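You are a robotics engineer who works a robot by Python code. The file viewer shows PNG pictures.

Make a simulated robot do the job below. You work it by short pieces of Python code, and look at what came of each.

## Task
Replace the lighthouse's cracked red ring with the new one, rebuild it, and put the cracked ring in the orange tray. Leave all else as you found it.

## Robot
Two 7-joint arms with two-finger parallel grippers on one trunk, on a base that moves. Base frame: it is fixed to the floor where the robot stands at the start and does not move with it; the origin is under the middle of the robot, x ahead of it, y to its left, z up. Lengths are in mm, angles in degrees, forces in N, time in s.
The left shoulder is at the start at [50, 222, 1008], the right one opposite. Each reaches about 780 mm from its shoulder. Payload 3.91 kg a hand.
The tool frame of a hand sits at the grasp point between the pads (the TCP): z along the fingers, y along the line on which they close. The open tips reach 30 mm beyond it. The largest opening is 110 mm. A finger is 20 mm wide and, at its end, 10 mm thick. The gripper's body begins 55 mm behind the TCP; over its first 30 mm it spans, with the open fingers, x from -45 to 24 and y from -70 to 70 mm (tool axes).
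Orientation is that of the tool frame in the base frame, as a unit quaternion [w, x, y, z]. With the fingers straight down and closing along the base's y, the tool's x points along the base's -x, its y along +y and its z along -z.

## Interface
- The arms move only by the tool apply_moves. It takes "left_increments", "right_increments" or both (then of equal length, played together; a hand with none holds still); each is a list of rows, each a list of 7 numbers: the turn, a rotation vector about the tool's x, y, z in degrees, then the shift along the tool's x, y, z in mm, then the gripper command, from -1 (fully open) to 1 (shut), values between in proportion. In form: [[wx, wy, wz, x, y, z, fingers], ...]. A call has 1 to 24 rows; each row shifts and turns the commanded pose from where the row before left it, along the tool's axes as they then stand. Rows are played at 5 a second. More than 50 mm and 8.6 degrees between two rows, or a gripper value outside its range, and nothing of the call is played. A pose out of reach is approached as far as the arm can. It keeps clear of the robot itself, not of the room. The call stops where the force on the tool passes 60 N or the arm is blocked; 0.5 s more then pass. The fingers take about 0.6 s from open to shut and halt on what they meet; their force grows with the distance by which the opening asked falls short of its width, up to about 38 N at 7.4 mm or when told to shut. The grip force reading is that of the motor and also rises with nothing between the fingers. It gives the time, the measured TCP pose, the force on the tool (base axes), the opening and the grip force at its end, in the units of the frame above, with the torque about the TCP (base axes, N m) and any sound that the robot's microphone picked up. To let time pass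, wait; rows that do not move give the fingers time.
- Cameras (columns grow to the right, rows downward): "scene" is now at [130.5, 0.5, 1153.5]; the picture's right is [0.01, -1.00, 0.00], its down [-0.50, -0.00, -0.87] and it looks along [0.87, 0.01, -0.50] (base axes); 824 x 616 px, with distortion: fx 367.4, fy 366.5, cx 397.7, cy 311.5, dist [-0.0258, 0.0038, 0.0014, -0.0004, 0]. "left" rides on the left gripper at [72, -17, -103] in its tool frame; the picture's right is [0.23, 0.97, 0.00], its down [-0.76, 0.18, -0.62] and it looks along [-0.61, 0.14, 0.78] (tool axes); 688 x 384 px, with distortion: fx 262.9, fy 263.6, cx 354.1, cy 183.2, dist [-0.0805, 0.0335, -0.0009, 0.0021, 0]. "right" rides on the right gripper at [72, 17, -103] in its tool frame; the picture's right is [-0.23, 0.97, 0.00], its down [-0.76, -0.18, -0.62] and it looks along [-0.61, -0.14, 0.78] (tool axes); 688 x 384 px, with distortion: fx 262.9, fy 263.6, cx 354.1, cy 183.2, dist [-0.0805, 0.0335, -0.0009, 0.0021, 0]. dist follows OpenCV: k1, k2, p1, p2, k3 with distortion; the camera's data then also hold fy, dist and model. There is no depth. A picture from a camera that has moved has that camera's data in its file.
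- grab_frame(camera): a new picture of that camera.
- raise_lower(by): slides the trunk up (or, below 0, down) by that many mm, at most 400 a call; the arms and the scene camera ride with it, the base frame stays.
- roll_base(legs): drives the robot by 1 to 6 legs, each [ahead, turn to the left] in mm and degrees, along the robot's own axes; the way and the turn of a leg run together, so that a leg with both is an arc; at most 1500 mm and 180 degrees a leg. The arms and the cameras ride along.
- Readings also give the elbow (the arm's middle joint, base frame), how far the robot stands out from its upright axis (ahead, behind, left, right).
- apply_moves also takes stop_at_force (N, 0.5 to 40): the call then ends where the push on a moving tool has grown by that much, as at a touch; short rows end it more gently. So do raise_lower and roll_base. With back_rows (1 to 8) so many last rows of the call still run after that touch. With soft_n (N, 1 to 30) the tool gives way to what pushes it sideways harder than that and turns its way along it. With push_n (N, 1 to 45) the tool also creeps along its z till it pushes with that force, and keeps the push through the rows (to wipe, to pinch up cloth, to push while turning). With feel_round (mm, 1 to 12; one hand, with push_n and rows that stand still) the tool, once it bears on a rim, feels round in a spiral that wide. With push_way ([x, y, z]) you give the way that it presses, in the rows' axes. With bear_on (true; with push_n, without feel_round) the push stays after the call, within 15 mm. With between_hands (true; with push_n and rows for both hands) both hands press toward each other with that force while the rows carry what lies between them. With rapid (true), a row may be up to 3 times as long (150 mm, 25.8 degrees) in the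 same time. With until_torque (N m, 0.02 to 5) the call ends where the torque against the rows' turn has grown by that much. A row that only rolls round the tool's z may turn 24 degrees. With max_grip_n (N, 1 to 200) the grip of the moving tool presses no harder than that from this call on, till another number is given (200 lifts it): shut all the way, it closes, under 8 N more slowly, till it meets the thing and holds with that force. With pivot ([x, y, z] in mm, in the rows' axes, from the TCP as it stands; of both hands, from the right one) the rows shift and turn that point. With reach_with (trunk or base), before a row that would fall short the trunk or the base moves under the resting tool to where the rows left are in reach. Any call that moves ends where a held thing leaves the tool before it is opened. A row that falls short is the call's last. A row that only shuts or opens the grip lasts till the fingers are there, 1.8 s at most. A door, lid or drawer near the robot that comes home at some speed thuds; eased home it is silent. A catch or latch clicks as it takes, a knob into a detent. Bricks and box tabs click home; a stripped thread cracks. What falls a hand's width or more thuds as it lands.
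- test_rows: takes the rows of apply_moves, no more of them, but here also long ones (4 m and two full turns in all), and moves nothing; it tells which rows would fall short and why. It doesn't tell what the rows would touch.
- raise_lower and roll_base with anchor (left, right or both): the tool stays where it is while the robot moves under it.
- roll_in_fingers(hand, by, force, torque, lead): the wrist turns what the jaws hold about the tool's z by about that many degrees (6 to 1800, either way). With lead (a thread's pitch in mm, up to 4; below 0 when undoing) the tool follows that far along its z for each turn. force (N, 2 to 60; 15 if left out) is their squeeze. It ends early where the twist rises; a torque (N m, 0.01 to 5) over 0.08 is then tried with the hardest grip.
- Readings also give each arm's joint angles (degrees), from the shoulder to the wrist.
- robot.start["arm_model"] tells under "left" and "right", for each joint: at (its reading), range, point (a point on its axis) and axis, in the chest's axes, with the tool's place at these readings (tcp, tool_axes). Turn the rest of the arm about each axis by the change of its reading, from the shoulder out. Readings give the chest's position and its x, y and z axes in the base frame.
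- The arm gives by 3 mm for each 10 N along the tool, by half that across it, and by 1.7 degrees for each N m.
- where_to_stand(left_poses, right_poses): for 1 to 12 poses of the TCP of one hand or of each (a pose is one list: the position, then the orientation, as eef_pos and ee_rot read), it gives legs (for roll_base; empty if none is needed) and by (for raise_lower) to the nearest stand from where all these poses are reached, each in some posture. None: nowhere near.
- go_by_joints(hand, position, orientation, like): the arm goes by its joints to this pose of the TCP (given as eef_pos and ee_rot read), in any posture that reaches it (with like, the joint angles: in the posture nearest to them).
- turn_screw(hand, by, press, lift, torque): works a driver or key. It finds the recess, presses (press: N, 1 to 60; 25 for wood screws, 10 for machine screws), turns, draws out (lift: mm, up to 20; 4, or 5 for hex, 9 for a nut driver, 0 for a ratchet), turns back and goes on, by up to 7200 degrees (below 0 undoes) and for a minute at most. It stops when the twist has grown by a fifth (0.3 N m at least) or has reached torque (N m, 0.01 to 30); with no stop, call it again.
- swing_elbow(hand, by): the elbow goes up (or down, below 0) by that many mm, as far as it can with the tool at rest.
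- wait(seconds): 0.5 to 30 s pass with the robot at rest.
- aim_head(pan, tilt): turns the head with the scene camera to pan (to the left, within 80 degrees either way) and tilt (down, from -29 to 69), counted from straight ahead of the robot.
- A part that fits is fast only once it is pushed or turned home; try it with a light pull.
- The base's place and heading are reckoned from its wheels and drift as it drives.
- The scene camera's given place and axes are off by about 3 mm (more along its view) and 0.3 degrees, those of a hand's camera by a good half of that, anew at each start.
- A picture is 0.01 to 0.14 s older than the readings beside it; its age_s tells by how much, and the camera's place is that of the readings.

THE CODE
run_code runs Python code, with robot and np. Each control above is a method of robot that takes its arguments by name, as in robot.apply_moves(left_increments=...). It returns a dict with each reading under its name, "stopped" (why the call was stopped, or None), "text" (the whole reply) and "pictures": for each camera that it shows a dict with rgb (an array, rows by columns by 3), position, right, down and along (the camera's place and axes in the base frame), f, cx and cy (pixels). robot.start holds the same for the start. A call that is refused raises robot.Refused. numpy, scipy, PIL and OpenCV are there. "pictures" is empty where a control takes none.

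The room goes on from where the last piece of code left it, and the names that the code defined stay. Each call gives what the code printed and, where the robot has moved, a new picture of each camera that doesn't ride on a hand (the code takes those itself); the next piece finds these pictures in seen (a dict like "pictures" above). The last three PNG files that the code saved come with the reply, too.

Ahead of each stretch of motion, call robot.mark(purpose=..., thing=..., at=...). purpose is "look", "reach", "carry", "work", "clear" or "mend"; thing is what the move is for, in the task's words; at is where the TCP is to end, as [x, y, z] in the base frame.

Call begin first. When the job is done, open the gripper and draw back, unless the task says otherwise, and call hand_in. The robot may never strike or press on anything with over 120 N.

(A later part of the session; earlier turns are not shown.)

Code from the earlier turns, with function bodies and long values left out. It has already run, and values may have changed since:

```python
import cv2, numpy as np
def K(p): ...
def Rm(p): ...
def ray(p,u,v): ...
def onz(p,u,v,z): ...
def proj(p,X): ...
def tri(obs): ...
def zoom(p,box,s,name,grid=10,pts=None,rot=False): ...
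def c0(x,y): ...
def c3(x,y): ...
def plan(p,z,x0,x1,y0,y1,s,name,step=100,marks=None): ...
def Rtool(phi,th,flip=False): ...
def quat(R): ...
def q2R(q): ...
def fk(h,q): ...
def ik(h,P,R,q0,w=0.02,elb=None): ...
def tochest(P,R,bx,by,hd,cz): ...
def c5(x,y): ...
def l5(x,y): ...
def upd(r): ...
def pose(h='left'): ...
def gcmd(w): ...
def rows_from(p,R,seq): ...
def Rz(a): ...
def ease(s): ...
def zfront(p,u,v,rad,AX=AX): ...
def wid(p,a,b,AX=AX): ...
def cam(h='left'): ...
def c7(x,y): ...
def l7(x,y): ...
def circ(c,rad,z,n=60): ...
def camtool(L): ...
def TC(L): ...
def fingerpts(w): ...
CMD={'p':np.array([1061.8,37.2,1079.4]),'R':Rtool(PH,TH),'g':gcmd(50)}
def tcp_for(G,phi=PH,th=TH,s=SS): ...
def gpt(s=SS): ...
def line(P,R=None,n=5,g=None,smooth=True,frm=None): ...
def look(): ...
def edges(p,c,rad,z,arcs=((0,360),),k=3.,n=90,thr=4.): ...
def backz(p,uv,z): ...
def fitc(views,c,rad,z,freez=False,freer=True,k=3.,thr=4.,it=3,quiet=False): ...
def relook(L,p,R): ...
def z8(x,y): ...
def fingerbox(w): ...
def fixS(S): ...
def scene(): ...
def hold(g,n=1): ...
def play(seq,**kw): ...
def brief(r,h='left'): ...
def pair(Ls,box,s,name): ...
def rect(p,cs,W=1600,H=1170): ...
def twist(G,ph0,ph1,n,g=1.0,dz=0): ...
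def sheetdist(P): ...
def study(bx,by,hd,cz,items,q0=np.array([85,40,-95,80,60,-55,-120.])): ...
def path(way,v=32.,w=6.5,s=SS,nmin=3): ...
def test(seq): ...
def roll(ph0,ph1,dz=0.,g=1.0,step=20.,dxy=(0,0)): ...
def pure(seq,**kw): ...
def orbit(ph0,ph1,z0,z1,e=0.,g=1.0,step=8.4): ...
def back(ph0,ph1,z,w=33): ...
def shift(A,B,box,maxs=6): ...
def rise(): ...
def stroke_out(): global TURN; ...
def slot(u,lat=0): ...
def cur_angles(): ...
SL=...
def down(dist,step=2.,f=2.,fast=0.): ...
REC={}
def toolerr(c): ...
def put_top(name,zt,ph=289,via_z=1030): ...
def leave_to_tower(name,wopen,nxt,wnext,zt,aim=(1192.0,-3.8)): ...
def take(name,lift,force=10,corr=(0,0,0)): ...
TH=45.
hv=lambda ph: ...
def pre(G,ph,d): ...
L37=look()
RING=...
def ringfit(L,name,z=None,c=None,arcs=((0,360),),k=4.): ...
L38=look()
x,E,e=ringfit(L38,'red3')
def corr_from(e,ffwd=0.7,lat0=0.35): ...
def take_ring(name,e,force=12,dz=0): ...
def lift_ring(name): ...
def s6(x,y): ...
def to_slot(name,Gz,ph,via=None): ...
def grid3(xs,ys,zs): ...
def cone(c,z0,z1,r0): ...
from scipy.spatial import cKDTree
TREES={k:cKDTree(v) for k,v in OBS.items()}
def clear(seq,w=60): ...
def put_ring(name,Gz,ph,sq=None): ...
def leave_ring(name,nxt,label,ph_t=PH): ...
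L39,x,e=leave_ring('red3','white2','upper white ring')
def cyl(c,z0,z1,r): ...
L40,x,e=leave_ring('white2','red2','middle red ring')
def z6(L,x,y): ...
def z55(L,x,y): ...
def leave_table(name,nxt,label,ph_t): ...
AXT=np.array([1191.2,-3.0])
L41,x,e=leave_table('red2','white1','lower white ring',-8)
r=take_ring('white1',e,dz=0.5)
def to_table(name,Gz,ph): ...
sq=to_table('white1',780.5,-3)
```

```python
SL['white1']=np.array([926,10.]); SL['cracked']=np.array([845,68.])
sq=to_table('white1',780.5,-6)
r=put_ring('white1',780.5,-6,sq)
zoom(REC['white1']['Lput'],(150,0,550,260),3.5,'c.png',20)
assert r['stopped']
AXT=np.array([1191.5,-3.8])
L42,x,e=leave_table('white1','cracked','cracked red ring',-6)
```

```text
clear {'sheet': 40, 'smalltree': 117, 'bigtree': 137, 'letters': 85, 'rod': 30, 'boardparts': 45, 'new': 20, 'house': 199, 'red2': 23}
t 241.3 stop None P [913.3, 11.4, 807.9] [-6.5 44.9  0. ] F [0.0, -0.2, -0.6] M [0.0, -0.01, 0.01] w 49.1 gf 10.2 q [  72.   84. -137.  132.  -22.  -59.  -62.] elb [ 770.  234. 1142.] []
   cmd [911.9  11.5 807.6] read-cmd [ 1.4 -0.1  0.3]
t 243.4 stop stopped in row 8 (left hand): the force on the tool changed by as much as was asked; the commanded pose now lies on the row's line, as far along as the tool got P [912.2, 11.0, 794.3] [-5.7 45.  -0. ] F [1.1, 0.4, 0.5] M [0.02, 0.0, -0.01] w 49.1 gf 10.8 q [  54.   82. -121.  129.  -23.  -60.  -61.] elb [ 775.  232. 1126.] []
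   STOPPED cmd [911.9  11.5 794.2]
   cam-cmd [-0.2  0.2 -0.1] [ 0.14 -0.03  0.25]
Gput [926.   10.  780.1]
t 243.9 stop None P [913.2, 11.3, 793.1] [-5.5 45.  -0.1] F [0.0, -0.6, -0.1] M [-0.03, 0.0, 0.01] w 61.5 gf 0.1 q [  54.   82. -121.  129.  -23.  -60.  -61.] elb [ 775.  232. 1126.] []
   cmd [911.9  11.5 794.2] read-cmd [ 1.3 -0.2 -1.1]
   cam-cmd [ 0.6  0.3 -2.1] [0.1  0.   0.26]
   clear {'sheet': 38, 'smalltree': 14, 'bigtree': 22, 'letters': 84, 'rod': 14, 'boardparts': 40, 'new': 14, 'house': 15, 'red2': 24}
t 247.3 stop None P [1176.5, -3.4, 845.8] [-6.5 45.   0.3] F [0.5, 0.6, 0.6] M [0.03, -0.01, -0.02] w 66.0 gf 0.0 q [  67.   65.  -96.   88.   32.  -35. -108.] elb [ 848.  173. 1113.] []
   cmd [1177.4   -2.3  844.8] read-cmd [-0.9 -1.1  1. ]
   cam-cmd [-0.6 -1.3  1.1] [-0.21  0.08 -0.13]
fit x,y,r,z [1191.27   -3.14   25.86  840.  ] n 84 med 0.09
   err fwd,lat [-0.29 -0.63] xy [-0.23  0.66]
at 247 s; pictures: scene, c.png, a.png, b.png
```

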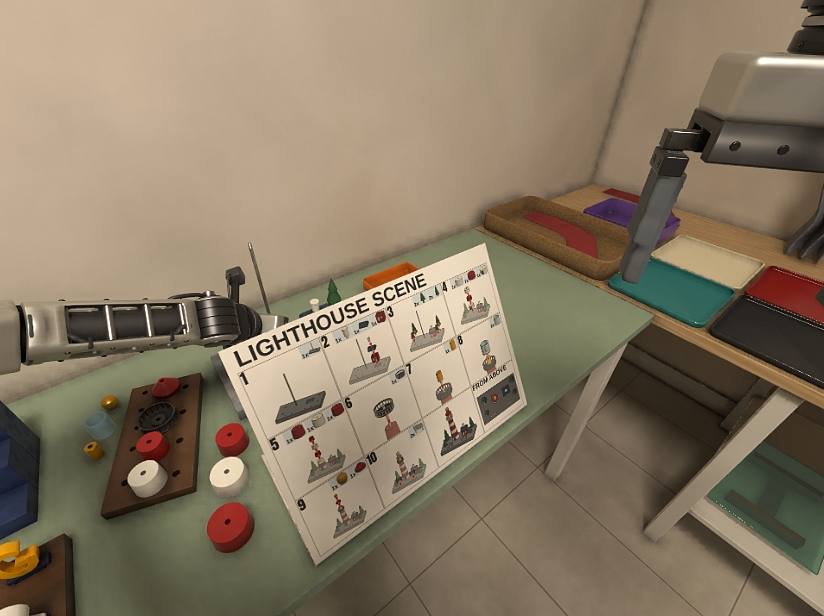

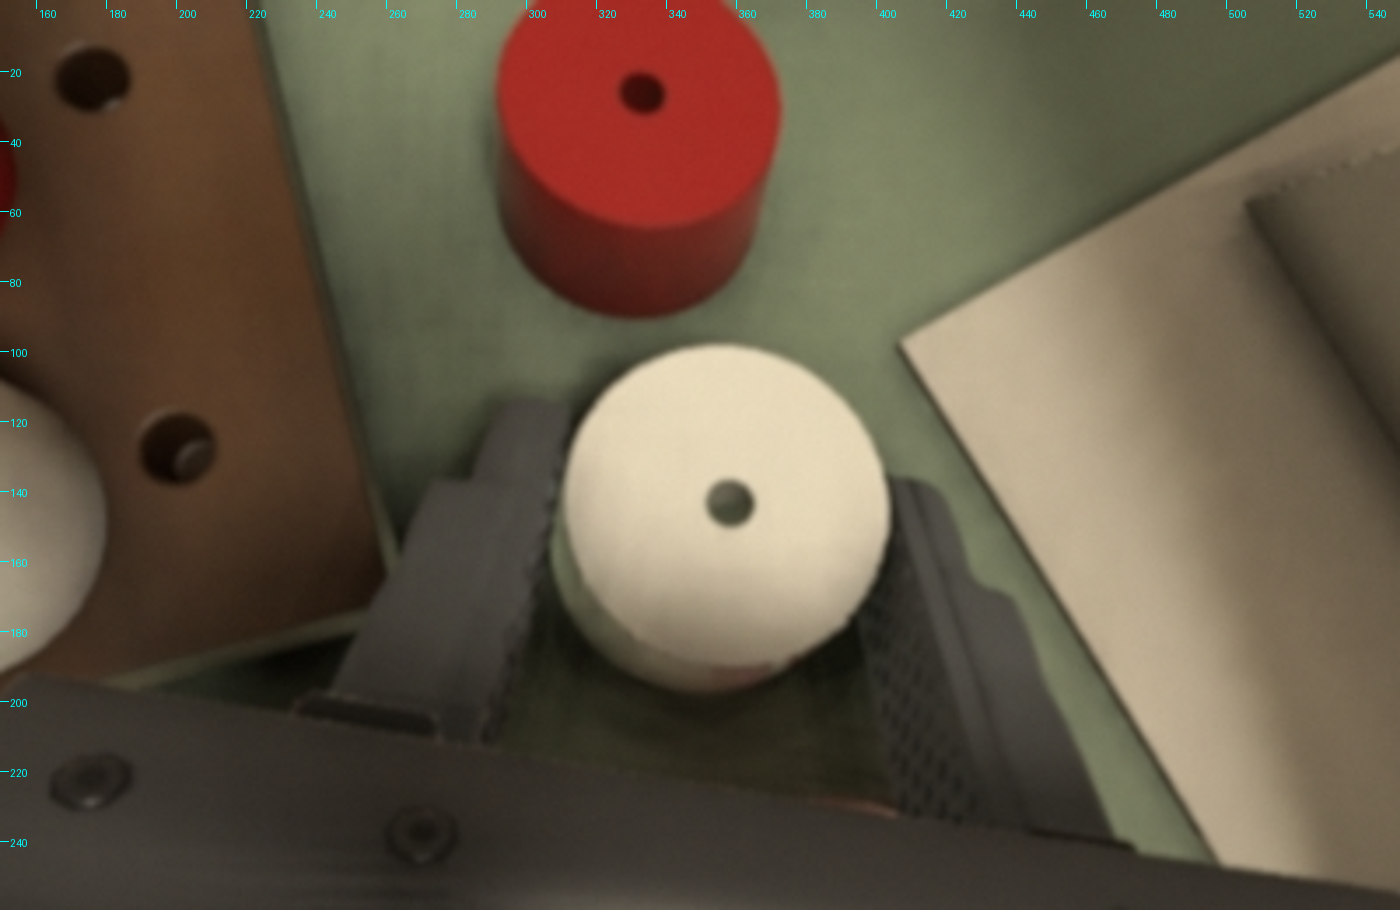

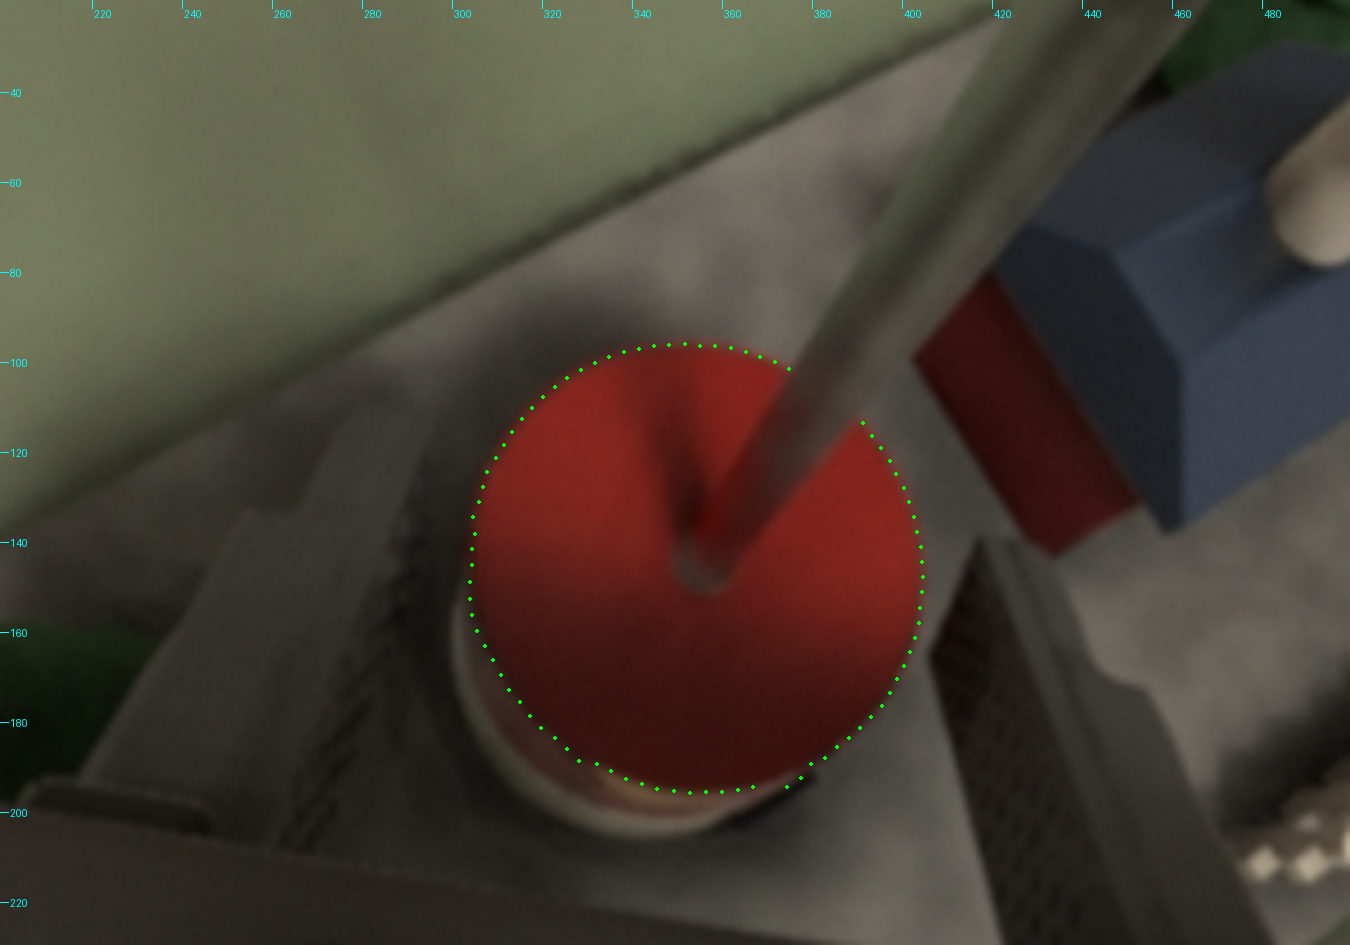

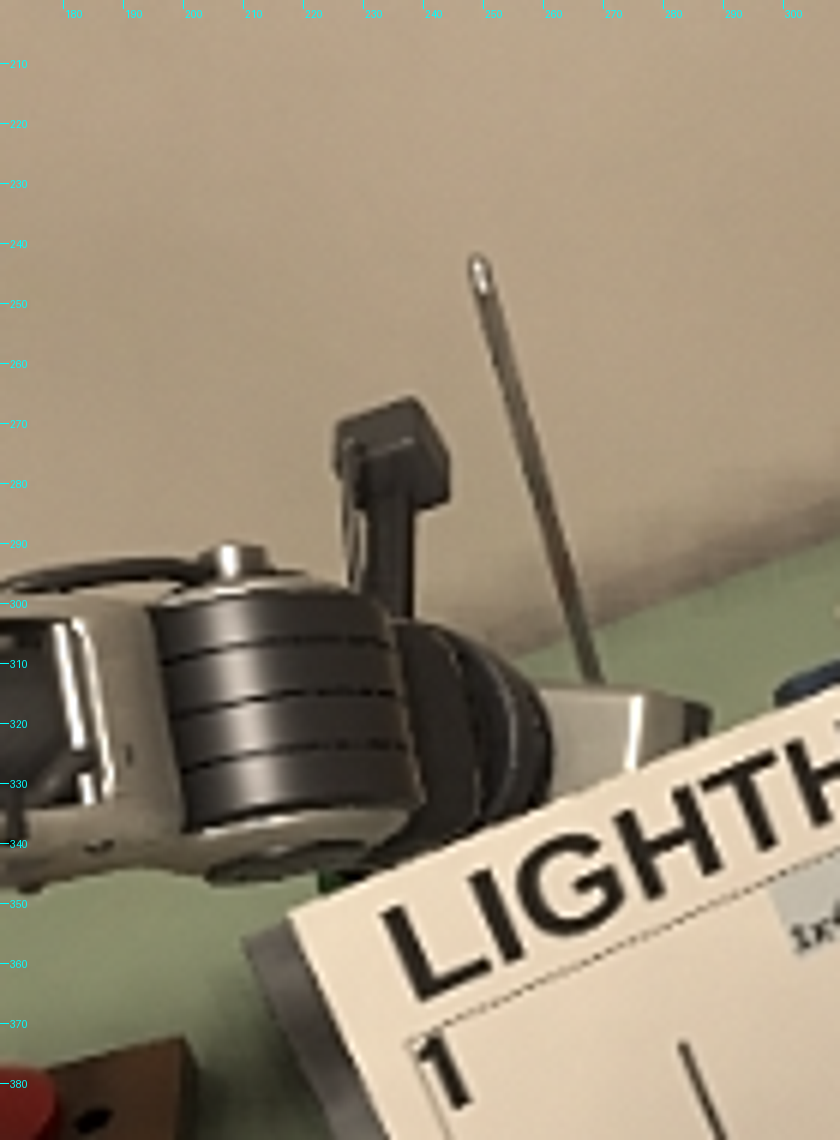

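```python
r=take_ring('cracked',e,dz=-0.3)
assert not r['stopped']
TREES['white1']=cKDTree(cyl(SL['white1'],761,789,26))
k=SL['cracked'];G=gpt()
sq=path([([1135,22,G[2]-2],-10,TH,None),([1010,85,965],0,TH,None),([k[0]+35,k[1]+12,870],16,TH,None),([*k,818],20,TH,None),([*k,793.5],20,TH,None)])
clear(sq,53); test(sq)
sv=dict(CMD); CMD['p'],CMD['R']=sq[-1][:2]; clear([(*tcp_for([*k,780],20,TH),0)],65); CMD.update(sv)
```

```text
t 248.7 stop None P [1177.0, -1.5, 842.4] [-6.5 45.   0.3] F [-0.7, -0.5, 1.0] M [0.02, -0.02, 0.01] w 53.7 gf 10.7 q [  67.   65.  -96.   87.   32.  -35. -108.] elb [ 844.  177. 1112.] []
   cmd [1177.3   -1.3  844.5] read-cmd [-0.3 -0.2 -2.1]
   cam-cmd [-0.4  0.4  0.8] [-0.21  0.03 -0.07]
t 257.9 stop None P [1176.1, -0.4, 1066.1] [-6.2 45.   0.1] F [-0.3, -0.3, -0.5] M [0.0, 0.0, 0.0] w 53.7 gf 10.8 q [  90.   74.  -84.  100.   61.  -61. -135.] elb [ 826.  197. 1174.] []
   cmd [1177.3   -1.3 1068.5] read-cmd [-1.2  0.9 -2.4]
   cam-cmd [ 0.1  0.7 -1.9] [-0.13  0.03 -0.  ]
   clear {'sheet': 62, 'smalltree': 141, 'bigtree': 158, 'letters': 23, 'rod': 30, 'boardparts': 48, 'new': 19, 'house': 198, 'red2': 93, 'white1': 34}
19 rows: left hand would fall short: row 12, 13, 14, 15, 16 (row 12: joint 4 at its end (1 is at the shoulder); short by 20.0 mm and 2.0 degrees; another posture of the arm reaches the last pose; with reach_with the robot looks for a place from which the rows are in reach)
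   clear {'sheet': 100, 'smalltree': 209, 'bigtree': 276, 'letters': 19, 'rod': 320, 'boardparts': 49, 'new': 12, 'house': 343, 'red2': 91, 'white1': 29}
at 258 s; pictures: scene, a.png, b.png
```

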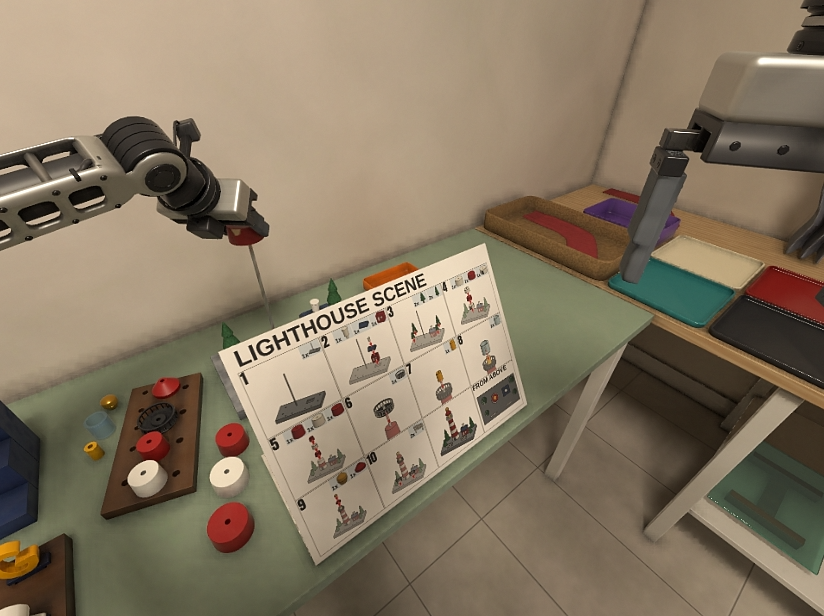

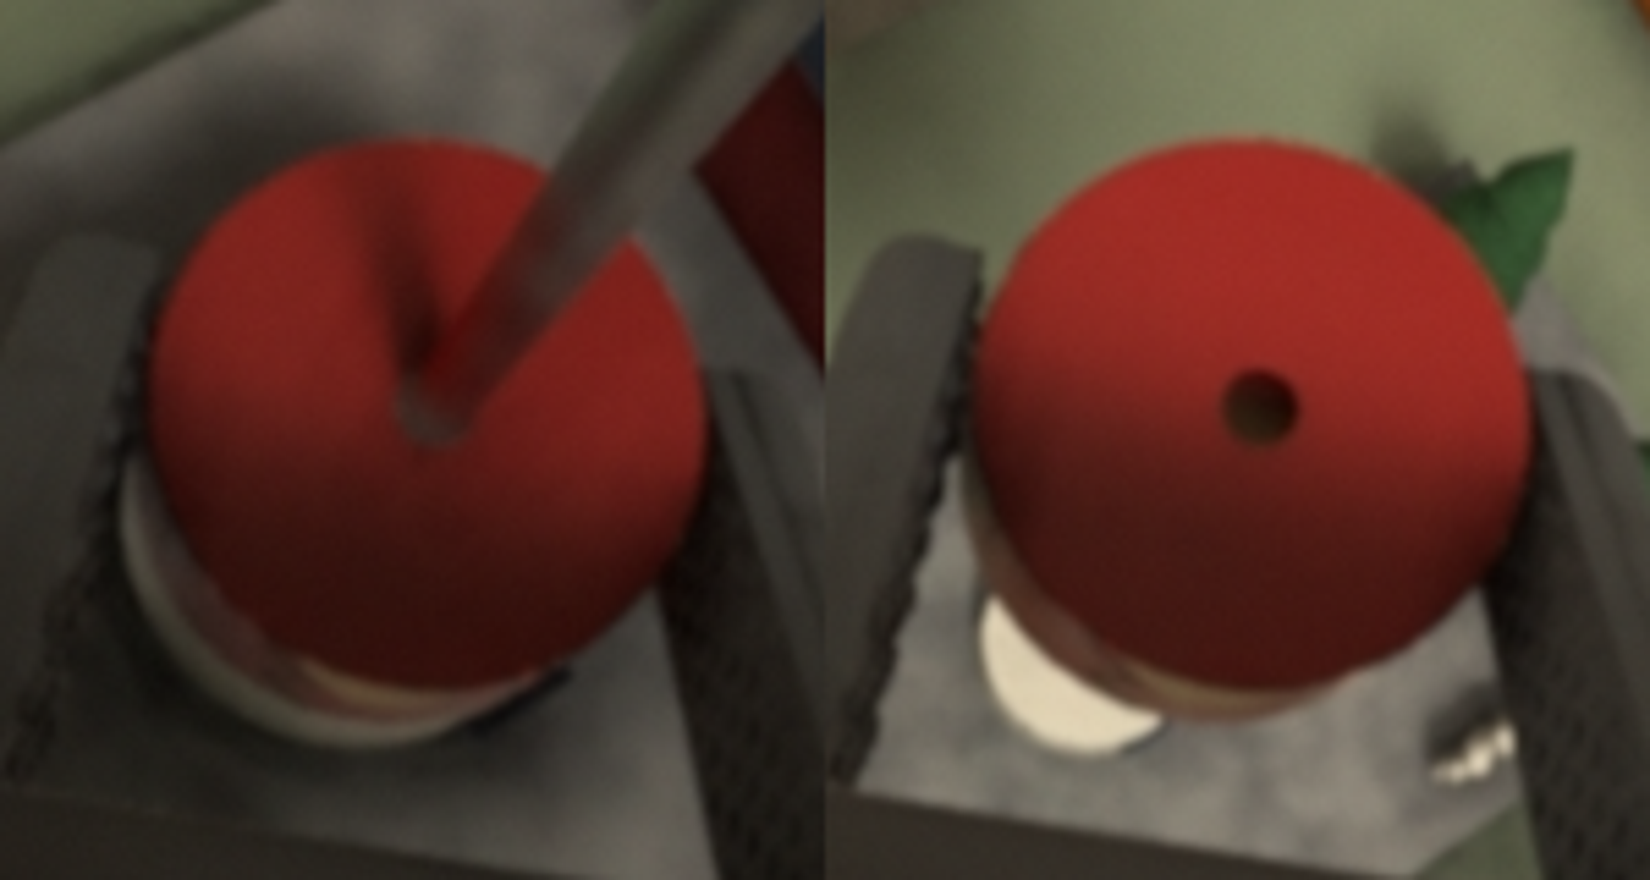

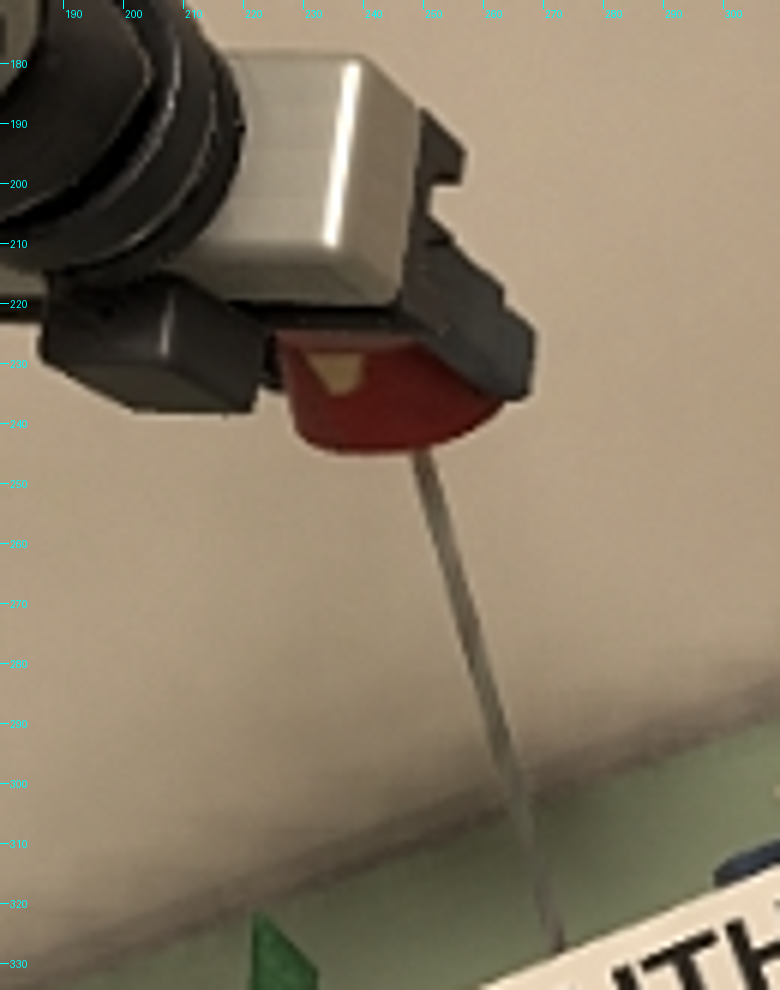

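```python
sq=path([([1135,22,G[2]+1],-10,TH,None),([1030,72,935],-6,TH,None),([950,72,862],2,TH,None),([868,69,828],13,TH,None),([*k,793.5],17,TH,None)])
c=clear(sq,53); tr=robot.test_rows(left_increments=rows_from(CMD['p'],CMD['R'],sq))['text']; print(tr)
print(np.array([P+20*R[:,2] for P,R,g in sq]).round()[-9:])
```

```text
clear {'sheet': 59, 'smalltree': 106, 'bigtree': 131, 'letters': 19, 'rod': 30, 'boardparts': 23, 'new': 19, 'house': 198, 'red2': 59, 'white1': 34}
every row is in reach
[[1007.   72.  911.]
 [ 986.   72.  890.]
 [ 964.   72.  871.]
 [ 940.   72.  857.]
 [ 911.   71.  847.]
 [ 883.   70.  837.]
 [ 862.   69.  822.]
 [ 849.   68.  803.]
 [ 845.   68.  794.]]
at 258 s; pictures: scene
```

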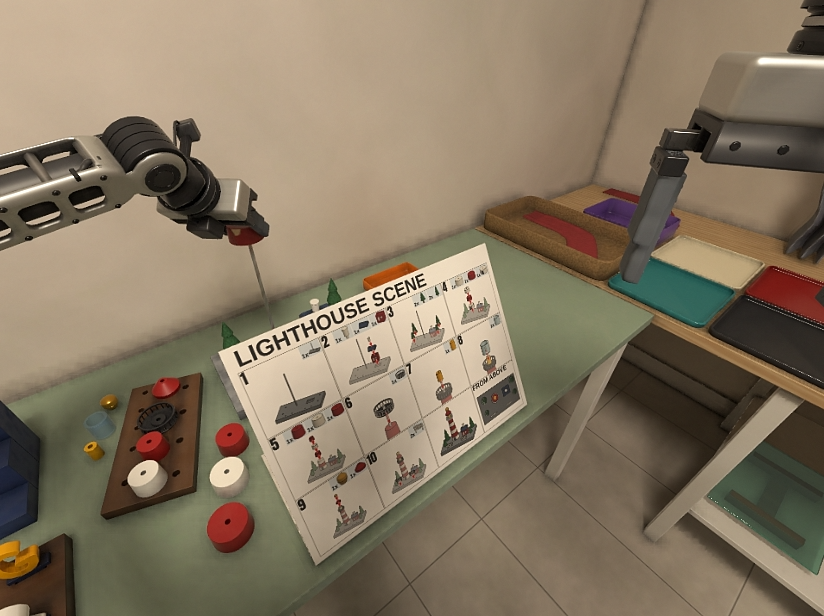

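```python
r=put_ring('cracked',780.5,17,sq)
L=REC['cracked']['Lput']
zoom(L,(150,0,650,260),3,'c.png',20)
```

```text
clear {'sheet': 59, 'smalltree': 106, 'bigtree': 131, 'letters': 19, 'rod': 30, 'boardparts': 23, 'new': 19, 'house': 198, 'red2': 59, 'white1': 33}
t 262.0 stop None P [831.9, 64.9, 806.5] [16.6 44.8  0.3] F [0.9, -0.3, -0.8] M [0.0, 0.0, 0.02] w 53.7 gf 11.1 q [  45.   84. -126.  138.  -26.  -83.  -43.] elb [ 755.  238. 1129.] []
   cmd [831.5  63.9 807.6] read-cmd [ 0.4  1.  -1.1]
t 264.0 stop stopped in row 8 (left hand): the force on the tool changed by as much as was asked; the commanded pose now lies on the row's line, as far along as the tool got P [832.1, 64.5, 791.7] [16.3 45.   0.3] F [-0.1, 0.1, 0.5] M [0.05, -0.04, 0.02] w 53.7 gf 10.8 q [  40.   81. -122.  135.  -26.  -83.  -42.] elb [ 761.  235. 1114.] []
   STOPPED cmd [831.5  63.9 791.8]
   cam-cmd [0.2 1.7 0.1] [-0.13  0.01 -0.19]
Gput [845.   68.  777.7]
at 264 s; pictures: scene, c.png
```

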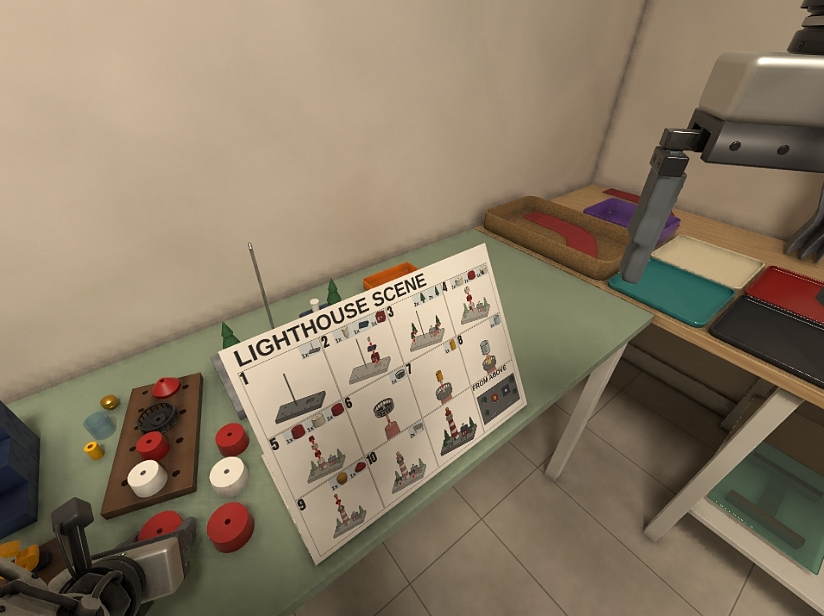

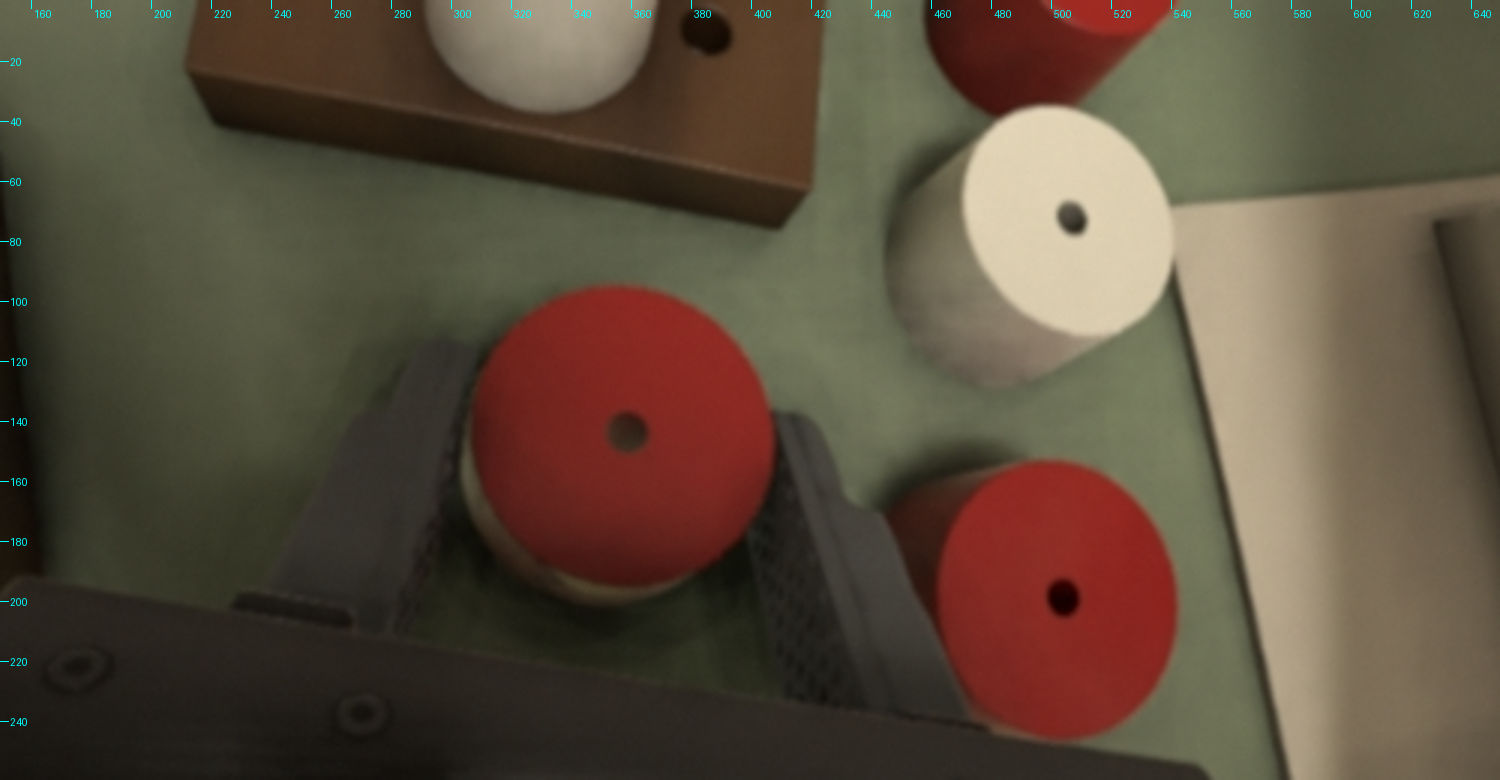

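```python
xn,En=fitc([(L,((0,360),))],onz(L,504,198.5,789),26,789)
xw,_=fitc([(L,((0,360),))],onz(L,506.5,72,789),24,789)
xc,_=fitc([(L,((0,360),))],gpt(),26,789)
RING['new']=RING['cracked']; SL['new']=xn[:2].copy()
TREES['cracked']=cKDTree(cyl(SL['cracked'],761,789,28)); newtree=TREES.pop('new')
G=gpt(); k=SL['new']
sq=path([(G+[0,0,36],15,TH,None),([k[0]-3,k[1]+8,816],-8,TH,gcmd(67)),([*k,804],-10,TH,None),([*k,780.5],-10,TH,None)],v=24)
clear(sq[3:],67); test(sq); print(np.array([P+20*R[:,2] for P,R,g in sq]).round())
```

```text
fit x,y,r,z [856.52 -17.1   25.43 789.  ] n 88 med 0.13
fit x,y,r,z [926.52   8.78  23.77 789.  ] n 90 med 0.08
fit x,y,r,z [844.91  67.59  25.68 789.  ] n 88 med 0.07
   clear {'sheet': 56, 'smalltree': 204, 'bigtree': 272, 'letters': 19, 'rod': 315, 'boardparts': 43, 'house': 337, 'red2': 87, 'white1': 24, 'cracked': 4}
10 rows: every row is in reach
[[845.  68. 787.]
 [845.  68. 806.]
 [845.  67. 814.]
 [846.  51. 815.]
 [849.  27. 816.]
 [852.   3. 816.]
 [854. -11. 815.]
 [857. -17. 803.]
 [857. -17. 788.]
 [857. -17. 780.]]
at 264 s; pictures: scene
```

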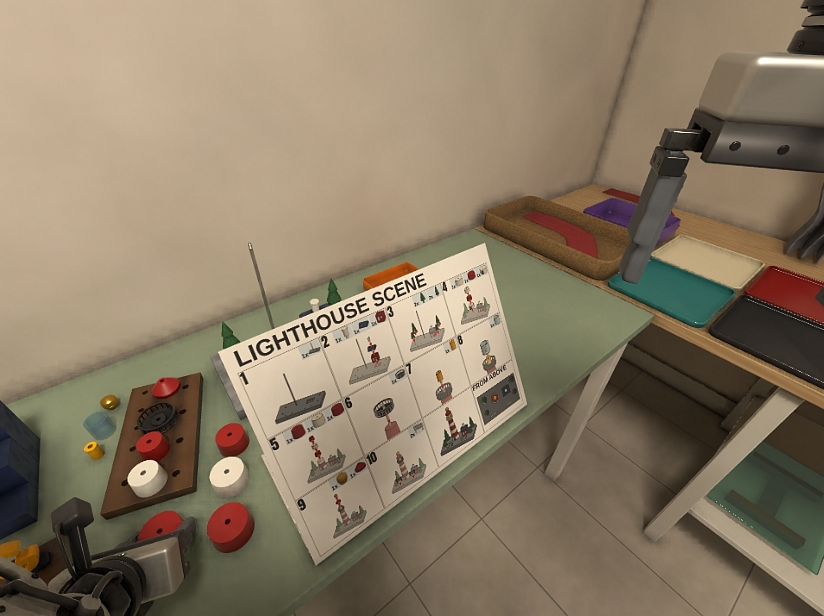

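```python
sv=dict(CMD); CMD['p'],CMD['R']=sq[2][:2]; c=clear(sq[3:],67); CMD.update(sv); assert c['cracked']>8
robot.mark(purpose='clear',thing='cracked red ring',at=[float(a) for a in CMD['p']+[0,0,36]])
r=play(hold(gcmd(65)))
robot.mark(purpose='reach',thing='new red ring',at=[float(a) for a in sq[-1][0]])
sq=path([(G+[0,0,37],15,TH,None),([k[0]-3,k[1]+8,817],-8,TH,gcmd(67)),([*k,804],-10,TH,None),([*k,781],-10,TH,None)],v=24)
r=play(sq)
L=look(); x,E,e=ringfit(L,'new',z=789)
zoom(L,(200,20,500,230),4.5,'a.png',20,pts=E[0])
```

```text
clear {'sheet': 56, 'smalltree': 204, 'bigtree': 272, 'letters': 27, 'rod': 315, 'boardparts': 43, 'house': 337, 'red2': 87, 'white1': 24, 'cracked': 7}
Traceback (most recent call last):
  File "code76", line 2, in <module>
    sv=dict(CMD); CMD['p'],CMD['R']=sq[2][:2]; c=clear(sq[3:],67); CMD.update(sv); assert c['cracked']>8
                                                                                          ^^^^^^^^^^^^^^
AssertionError
at 264 s; pictures: none, as the robot has not moved
```

```python
sq=path([(G+[0,0,38],15,TH,None),([k[0]-2,k[1]+8,818],5,TH,gcmd(64)),([*k,805],4,TH,None),([*k,781],4,TH,None)],v=24)
sv=dict(CMD); CMD['p'],CMD['R']=sq[2][:2]; c=clear(sq[3:],64); CMD.update(sv); assert c['cracked']>8
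tr=robot.test_rows(left_increments=rows_from(CMD['p'],CMD['R'],sq))['text']; print(tr); assert tr.startswith('every')
robot.mark(purpose='clear',thing='cracked red ring',at=[float(a) for a in CMD['p']+[0,0,36]])
r=play(hold(gcmd(64)))
robot.mark(purpose='reach',thing='new red ring',at=[float(a) for a in sq[-1][0]])
sq=[(P,R,gcmd(64)) for P,R,g in sq]
r=play(sq)
L=look(); x,E,e=ringfit(L,'new',z=789)
zoom(L,(200,20,500,230),4.5,'a.png',20,pts=E[0])
```

```text
clear {'sheet': 39, 'smalltree': 215, 'bigtree': 283, 'letters': 33, 'rod': 321, 'boardparts': 46, 'house': 329, 'red2': 97, 'white1': 32, 'cracked': 12}
left hand would fall short: row 5 (row 5: joint 4 at its end (1 is at the shoulder); short by 20.0 mm and 2.0 degrees; another posture of the arm reaches the last pose; with reach_with the robot looks for a place from which the rows are in reach)
Traceback (most recent call last):
  File "code77", line 4, in <module>
    tr=robot.test_rows(left_increments=rows_from(CMD['p'],CMD['R'],sq))['text']; print(tr); assert tr.startswith('every')
                                                                                                   ~~~~~~~~~~~~~^^^^^^^^^
AssertionError
at 264 s; pictures: scene
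```

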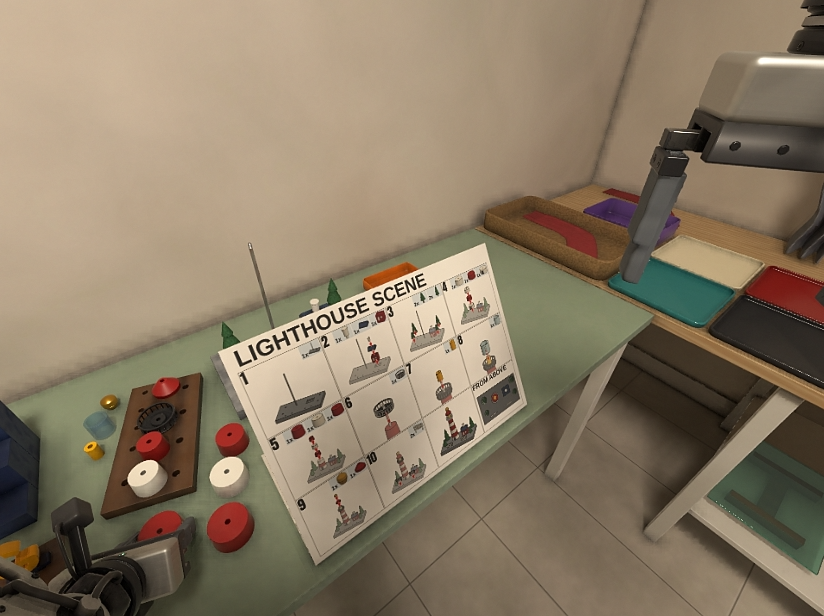

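```python
sq=path([(G+[0,0,36],13,TH,None),([k[0]-2,k[1]+8,815],-5,TH,gcmd(64)),([*k,803],-5,TH,None),([*k,781],-5,TH,None)],v=24)
sv=dict(CMD); CMD['p'],CMD['R']=sq[2][:2]; c=clear(sq[3:],64); CMD.update(sv); assert c['cracked']>8
def reach(sq):
    tr=robot.test_rows(left_increments=rows_from(CMD['p'],CMD['R'],sq[:24]))['text']; print('  ',tr); return tr.startswith('every')
assert reach(sq)
robot.mark(purpose='clear',thing='cracked red ring',at=[float(a) for a in CMD['p']+[0,0,36]])
r=play(hold(gcmd(64)))
robot.mark(purpose='reach',thing='new red ring',at=[float(a) for a in sq[-1][0]])
sq=[(P,R,gcmd(64)) for P,R,g in sq]
r=play(sq)
L=look(); x,E,e=ringfit(L,'new',z=789)
zoom(L,(200,20,500,230),4.5,'a.png',20,pts=E[0])
```

```text
clear {'sheet': 51, 'smalltree': 208, 'bigtree': 276, 'letters': 29, 'rod': 319, 'boardparts': 41, 'house': 336, 'red2': 91, 'white1': 27, 'cracked': 10}
   every row is in reach
t 264.6 stop None P [831.7, 62.5, 792.2] [16.3 45.   0.3] F [-0.8, 1.0, 0.0] M [0.03, 0.05, -0.01] w 63.7 gf 0.0 q [  40.   81. -122.  135.  -26.  -83.  -42.] elb [ 764.  233. 1116.] []
   cmd [831.5  63.9 791.8] read-cmd [ 0.2 -1.4  0.4]
t 266.9 stop None P [843.6, -16.2, 795.3] [-5.2 45.   0.2] F [-0.6, 0.5, -0.4] M [0.02, 0.01, -0.03] w 63.7 gf 0.0 q [  40.   76. -118.  137.  -31.  -77.  -59.] elb [ 775.  222. 1099.] []
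   cmd [842.4 -15.9 795.1] read-cmd [ 1.2 -0.3  0.2]
   cam-cmd [ 1.5 -1.8  1.3] [ 0.05 -0.06  0.15]
fit x,y,r,z [855.33 -16.19  25.55 789.  ] n 89 med 0.09
   err fwd,lat [-1.26 -0.8 ] xy [-1.18  0.9 ]
at 267 s; pictures: scene, a.png
```

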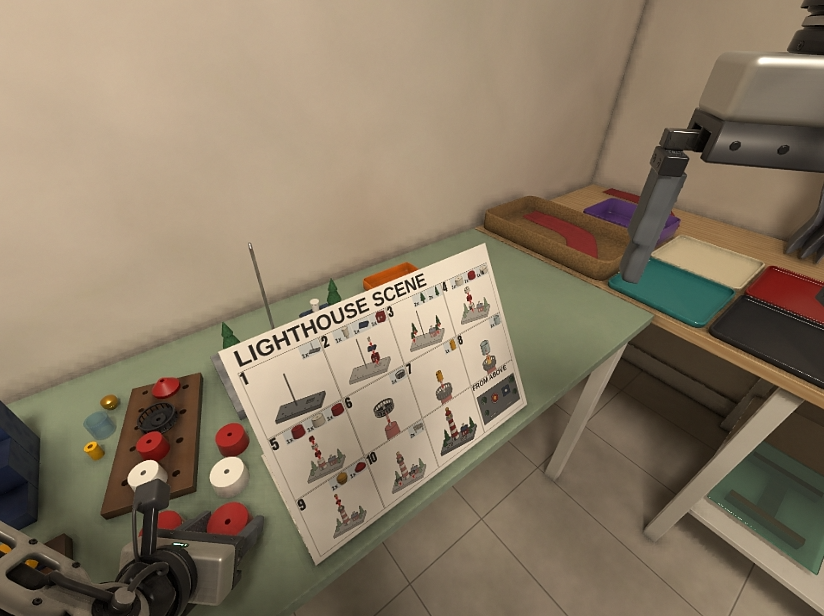

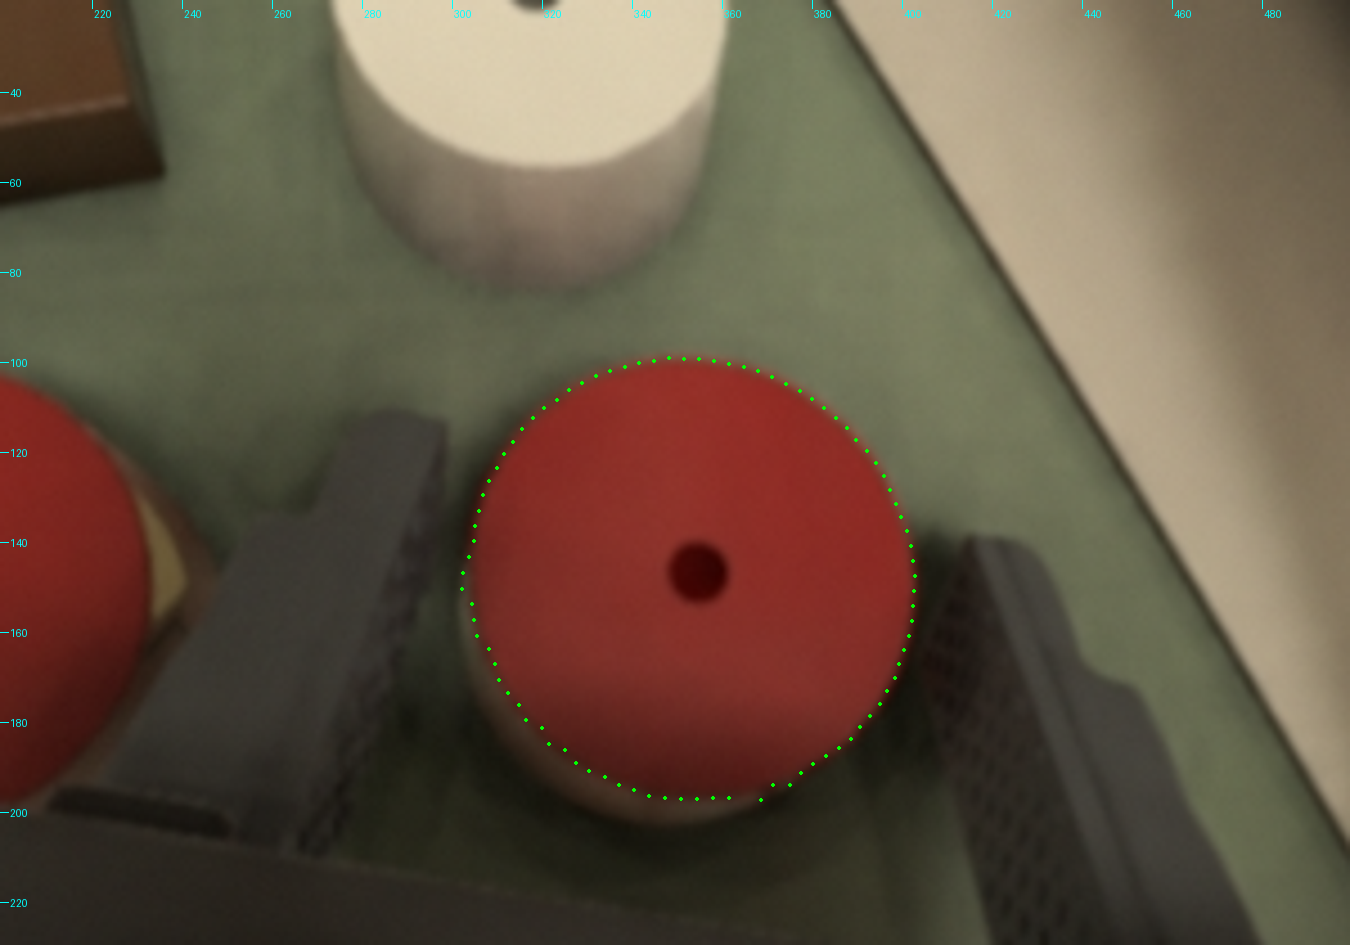

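```python
def grip_table(name,e,dz,force=12):
    P=CMD['p']+corr_from(e,ffwd=0.8)+[0,0,dz]
    r=play(line(P,n=1)+[(P,CMD['R'],1.0)],max_grip_n=force)
    L=look(); return L
NEW={}
NEW['new']=dict(Lpick=grip_table('new',e,-1.5),Gpick=gpt(),meas=pose()[0])
REC['new']=REC['cracked']
G=gpt(); Gup=REC['cracked']['up']+20*Rtool(-6,TH)[:,2]; print(Gup)
robot.mark(purpose='carry',thing='new red ring, onto the rod',at=[float(a) for a in REC['cracked']['grip']])
sq=path([(G+[0,0,33],-6,TH,None),([905,12,838],-8,TH,None),([1000,52,900],-10,TH,None),([1085,38,1020],-10,TH,None),([1140,8,Gup[2]+6],-7,TH,None),(Gup+[0,0,3],-6,TH,None)])
TREES.pop('cracked',None); c=clear(sq,54); assert reach(sq) and c['sheet']>25
print(np.array([P+20*R[:,2] for P,R,g in sq]).round())
r=play(sq)
L43=look();S43=scene()
pair((REC['cracked']['Lup'],L43),(0,0,688,300),1.4,'a.png')
pair((REC['cracked']['Sup'],S43),(205,200,285,290),10,'b.png')
```

```text
t 268.1 stop None P [841.9, -14.7, 795.5] [-5.2 45.   0.2] F [-0.1, 0.2, -0.4] M [0.04, -0.01, 0.0] w 54.2 gf 11.5 q [  39.   76. -118.  137.  -31.  -76.  -59.] elb [ 778.  221. 1096.] []
   cmd [841.5 -14.6 793.6] read-cmd [ 0.4 -0.1  1.9]
   cam-cmd [-0.3  0.3  0.9] [-0.02  0.14  0.11]
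[1191.39870725   -2.79942168 1054.4       ]
   clear {'sheet': 45, 'smalltree': 106, 'bigtree': 132, 'letters': 65, 'rod': 33, 'boardparts': 47, 'house': 200, 'red2': 61, 'white1': 28}
   every row is in reach
[[ 856.  -16.  791.]
 [ 856.  -16.  812.]
 [ 870.   -7.  825.]
 [ 899.    9.  835.]
 [ 923.   21.  848.]
 [ 946.   34.  861.]
 [ 969.   45.  876.]
 [ 991.   51.  892.]
 [1010.   52.  911.]
 [1027.   51.  933.]
 [1042.   48.  959.]
 [1057.   45.  984.]
 [1074.   41. 1007.]
 [1092.   36. 1027.]
 [1112.   23. 1047.]
 [1134.   10. 1060.]
 [1159.    3. 1060.]
 [1181.   -1. 1059.]
 [1191.   -3. 1057.]]
t 272.3 stop None P [1178.2, -1.4, 1073.1] [-6.2 45.   0.1] F [-0.1, -0.1, -0.3] M [0.04, 0.04, -0.03] w 54.1 gf 10.6 q [  69.   71.  -57.   99.   57.  -68. -140.] elb [ 829.  196. 1140.] []
   cmd [1177.3   -1.3 1071.5] read-cmd [ 0.9 -0.1  1.6]
   cam-cmd [-0.1  0.1  3.1] [-0.06  0.01 -0.14]
at 272 s; pictures: scene, a.png, b.png
```

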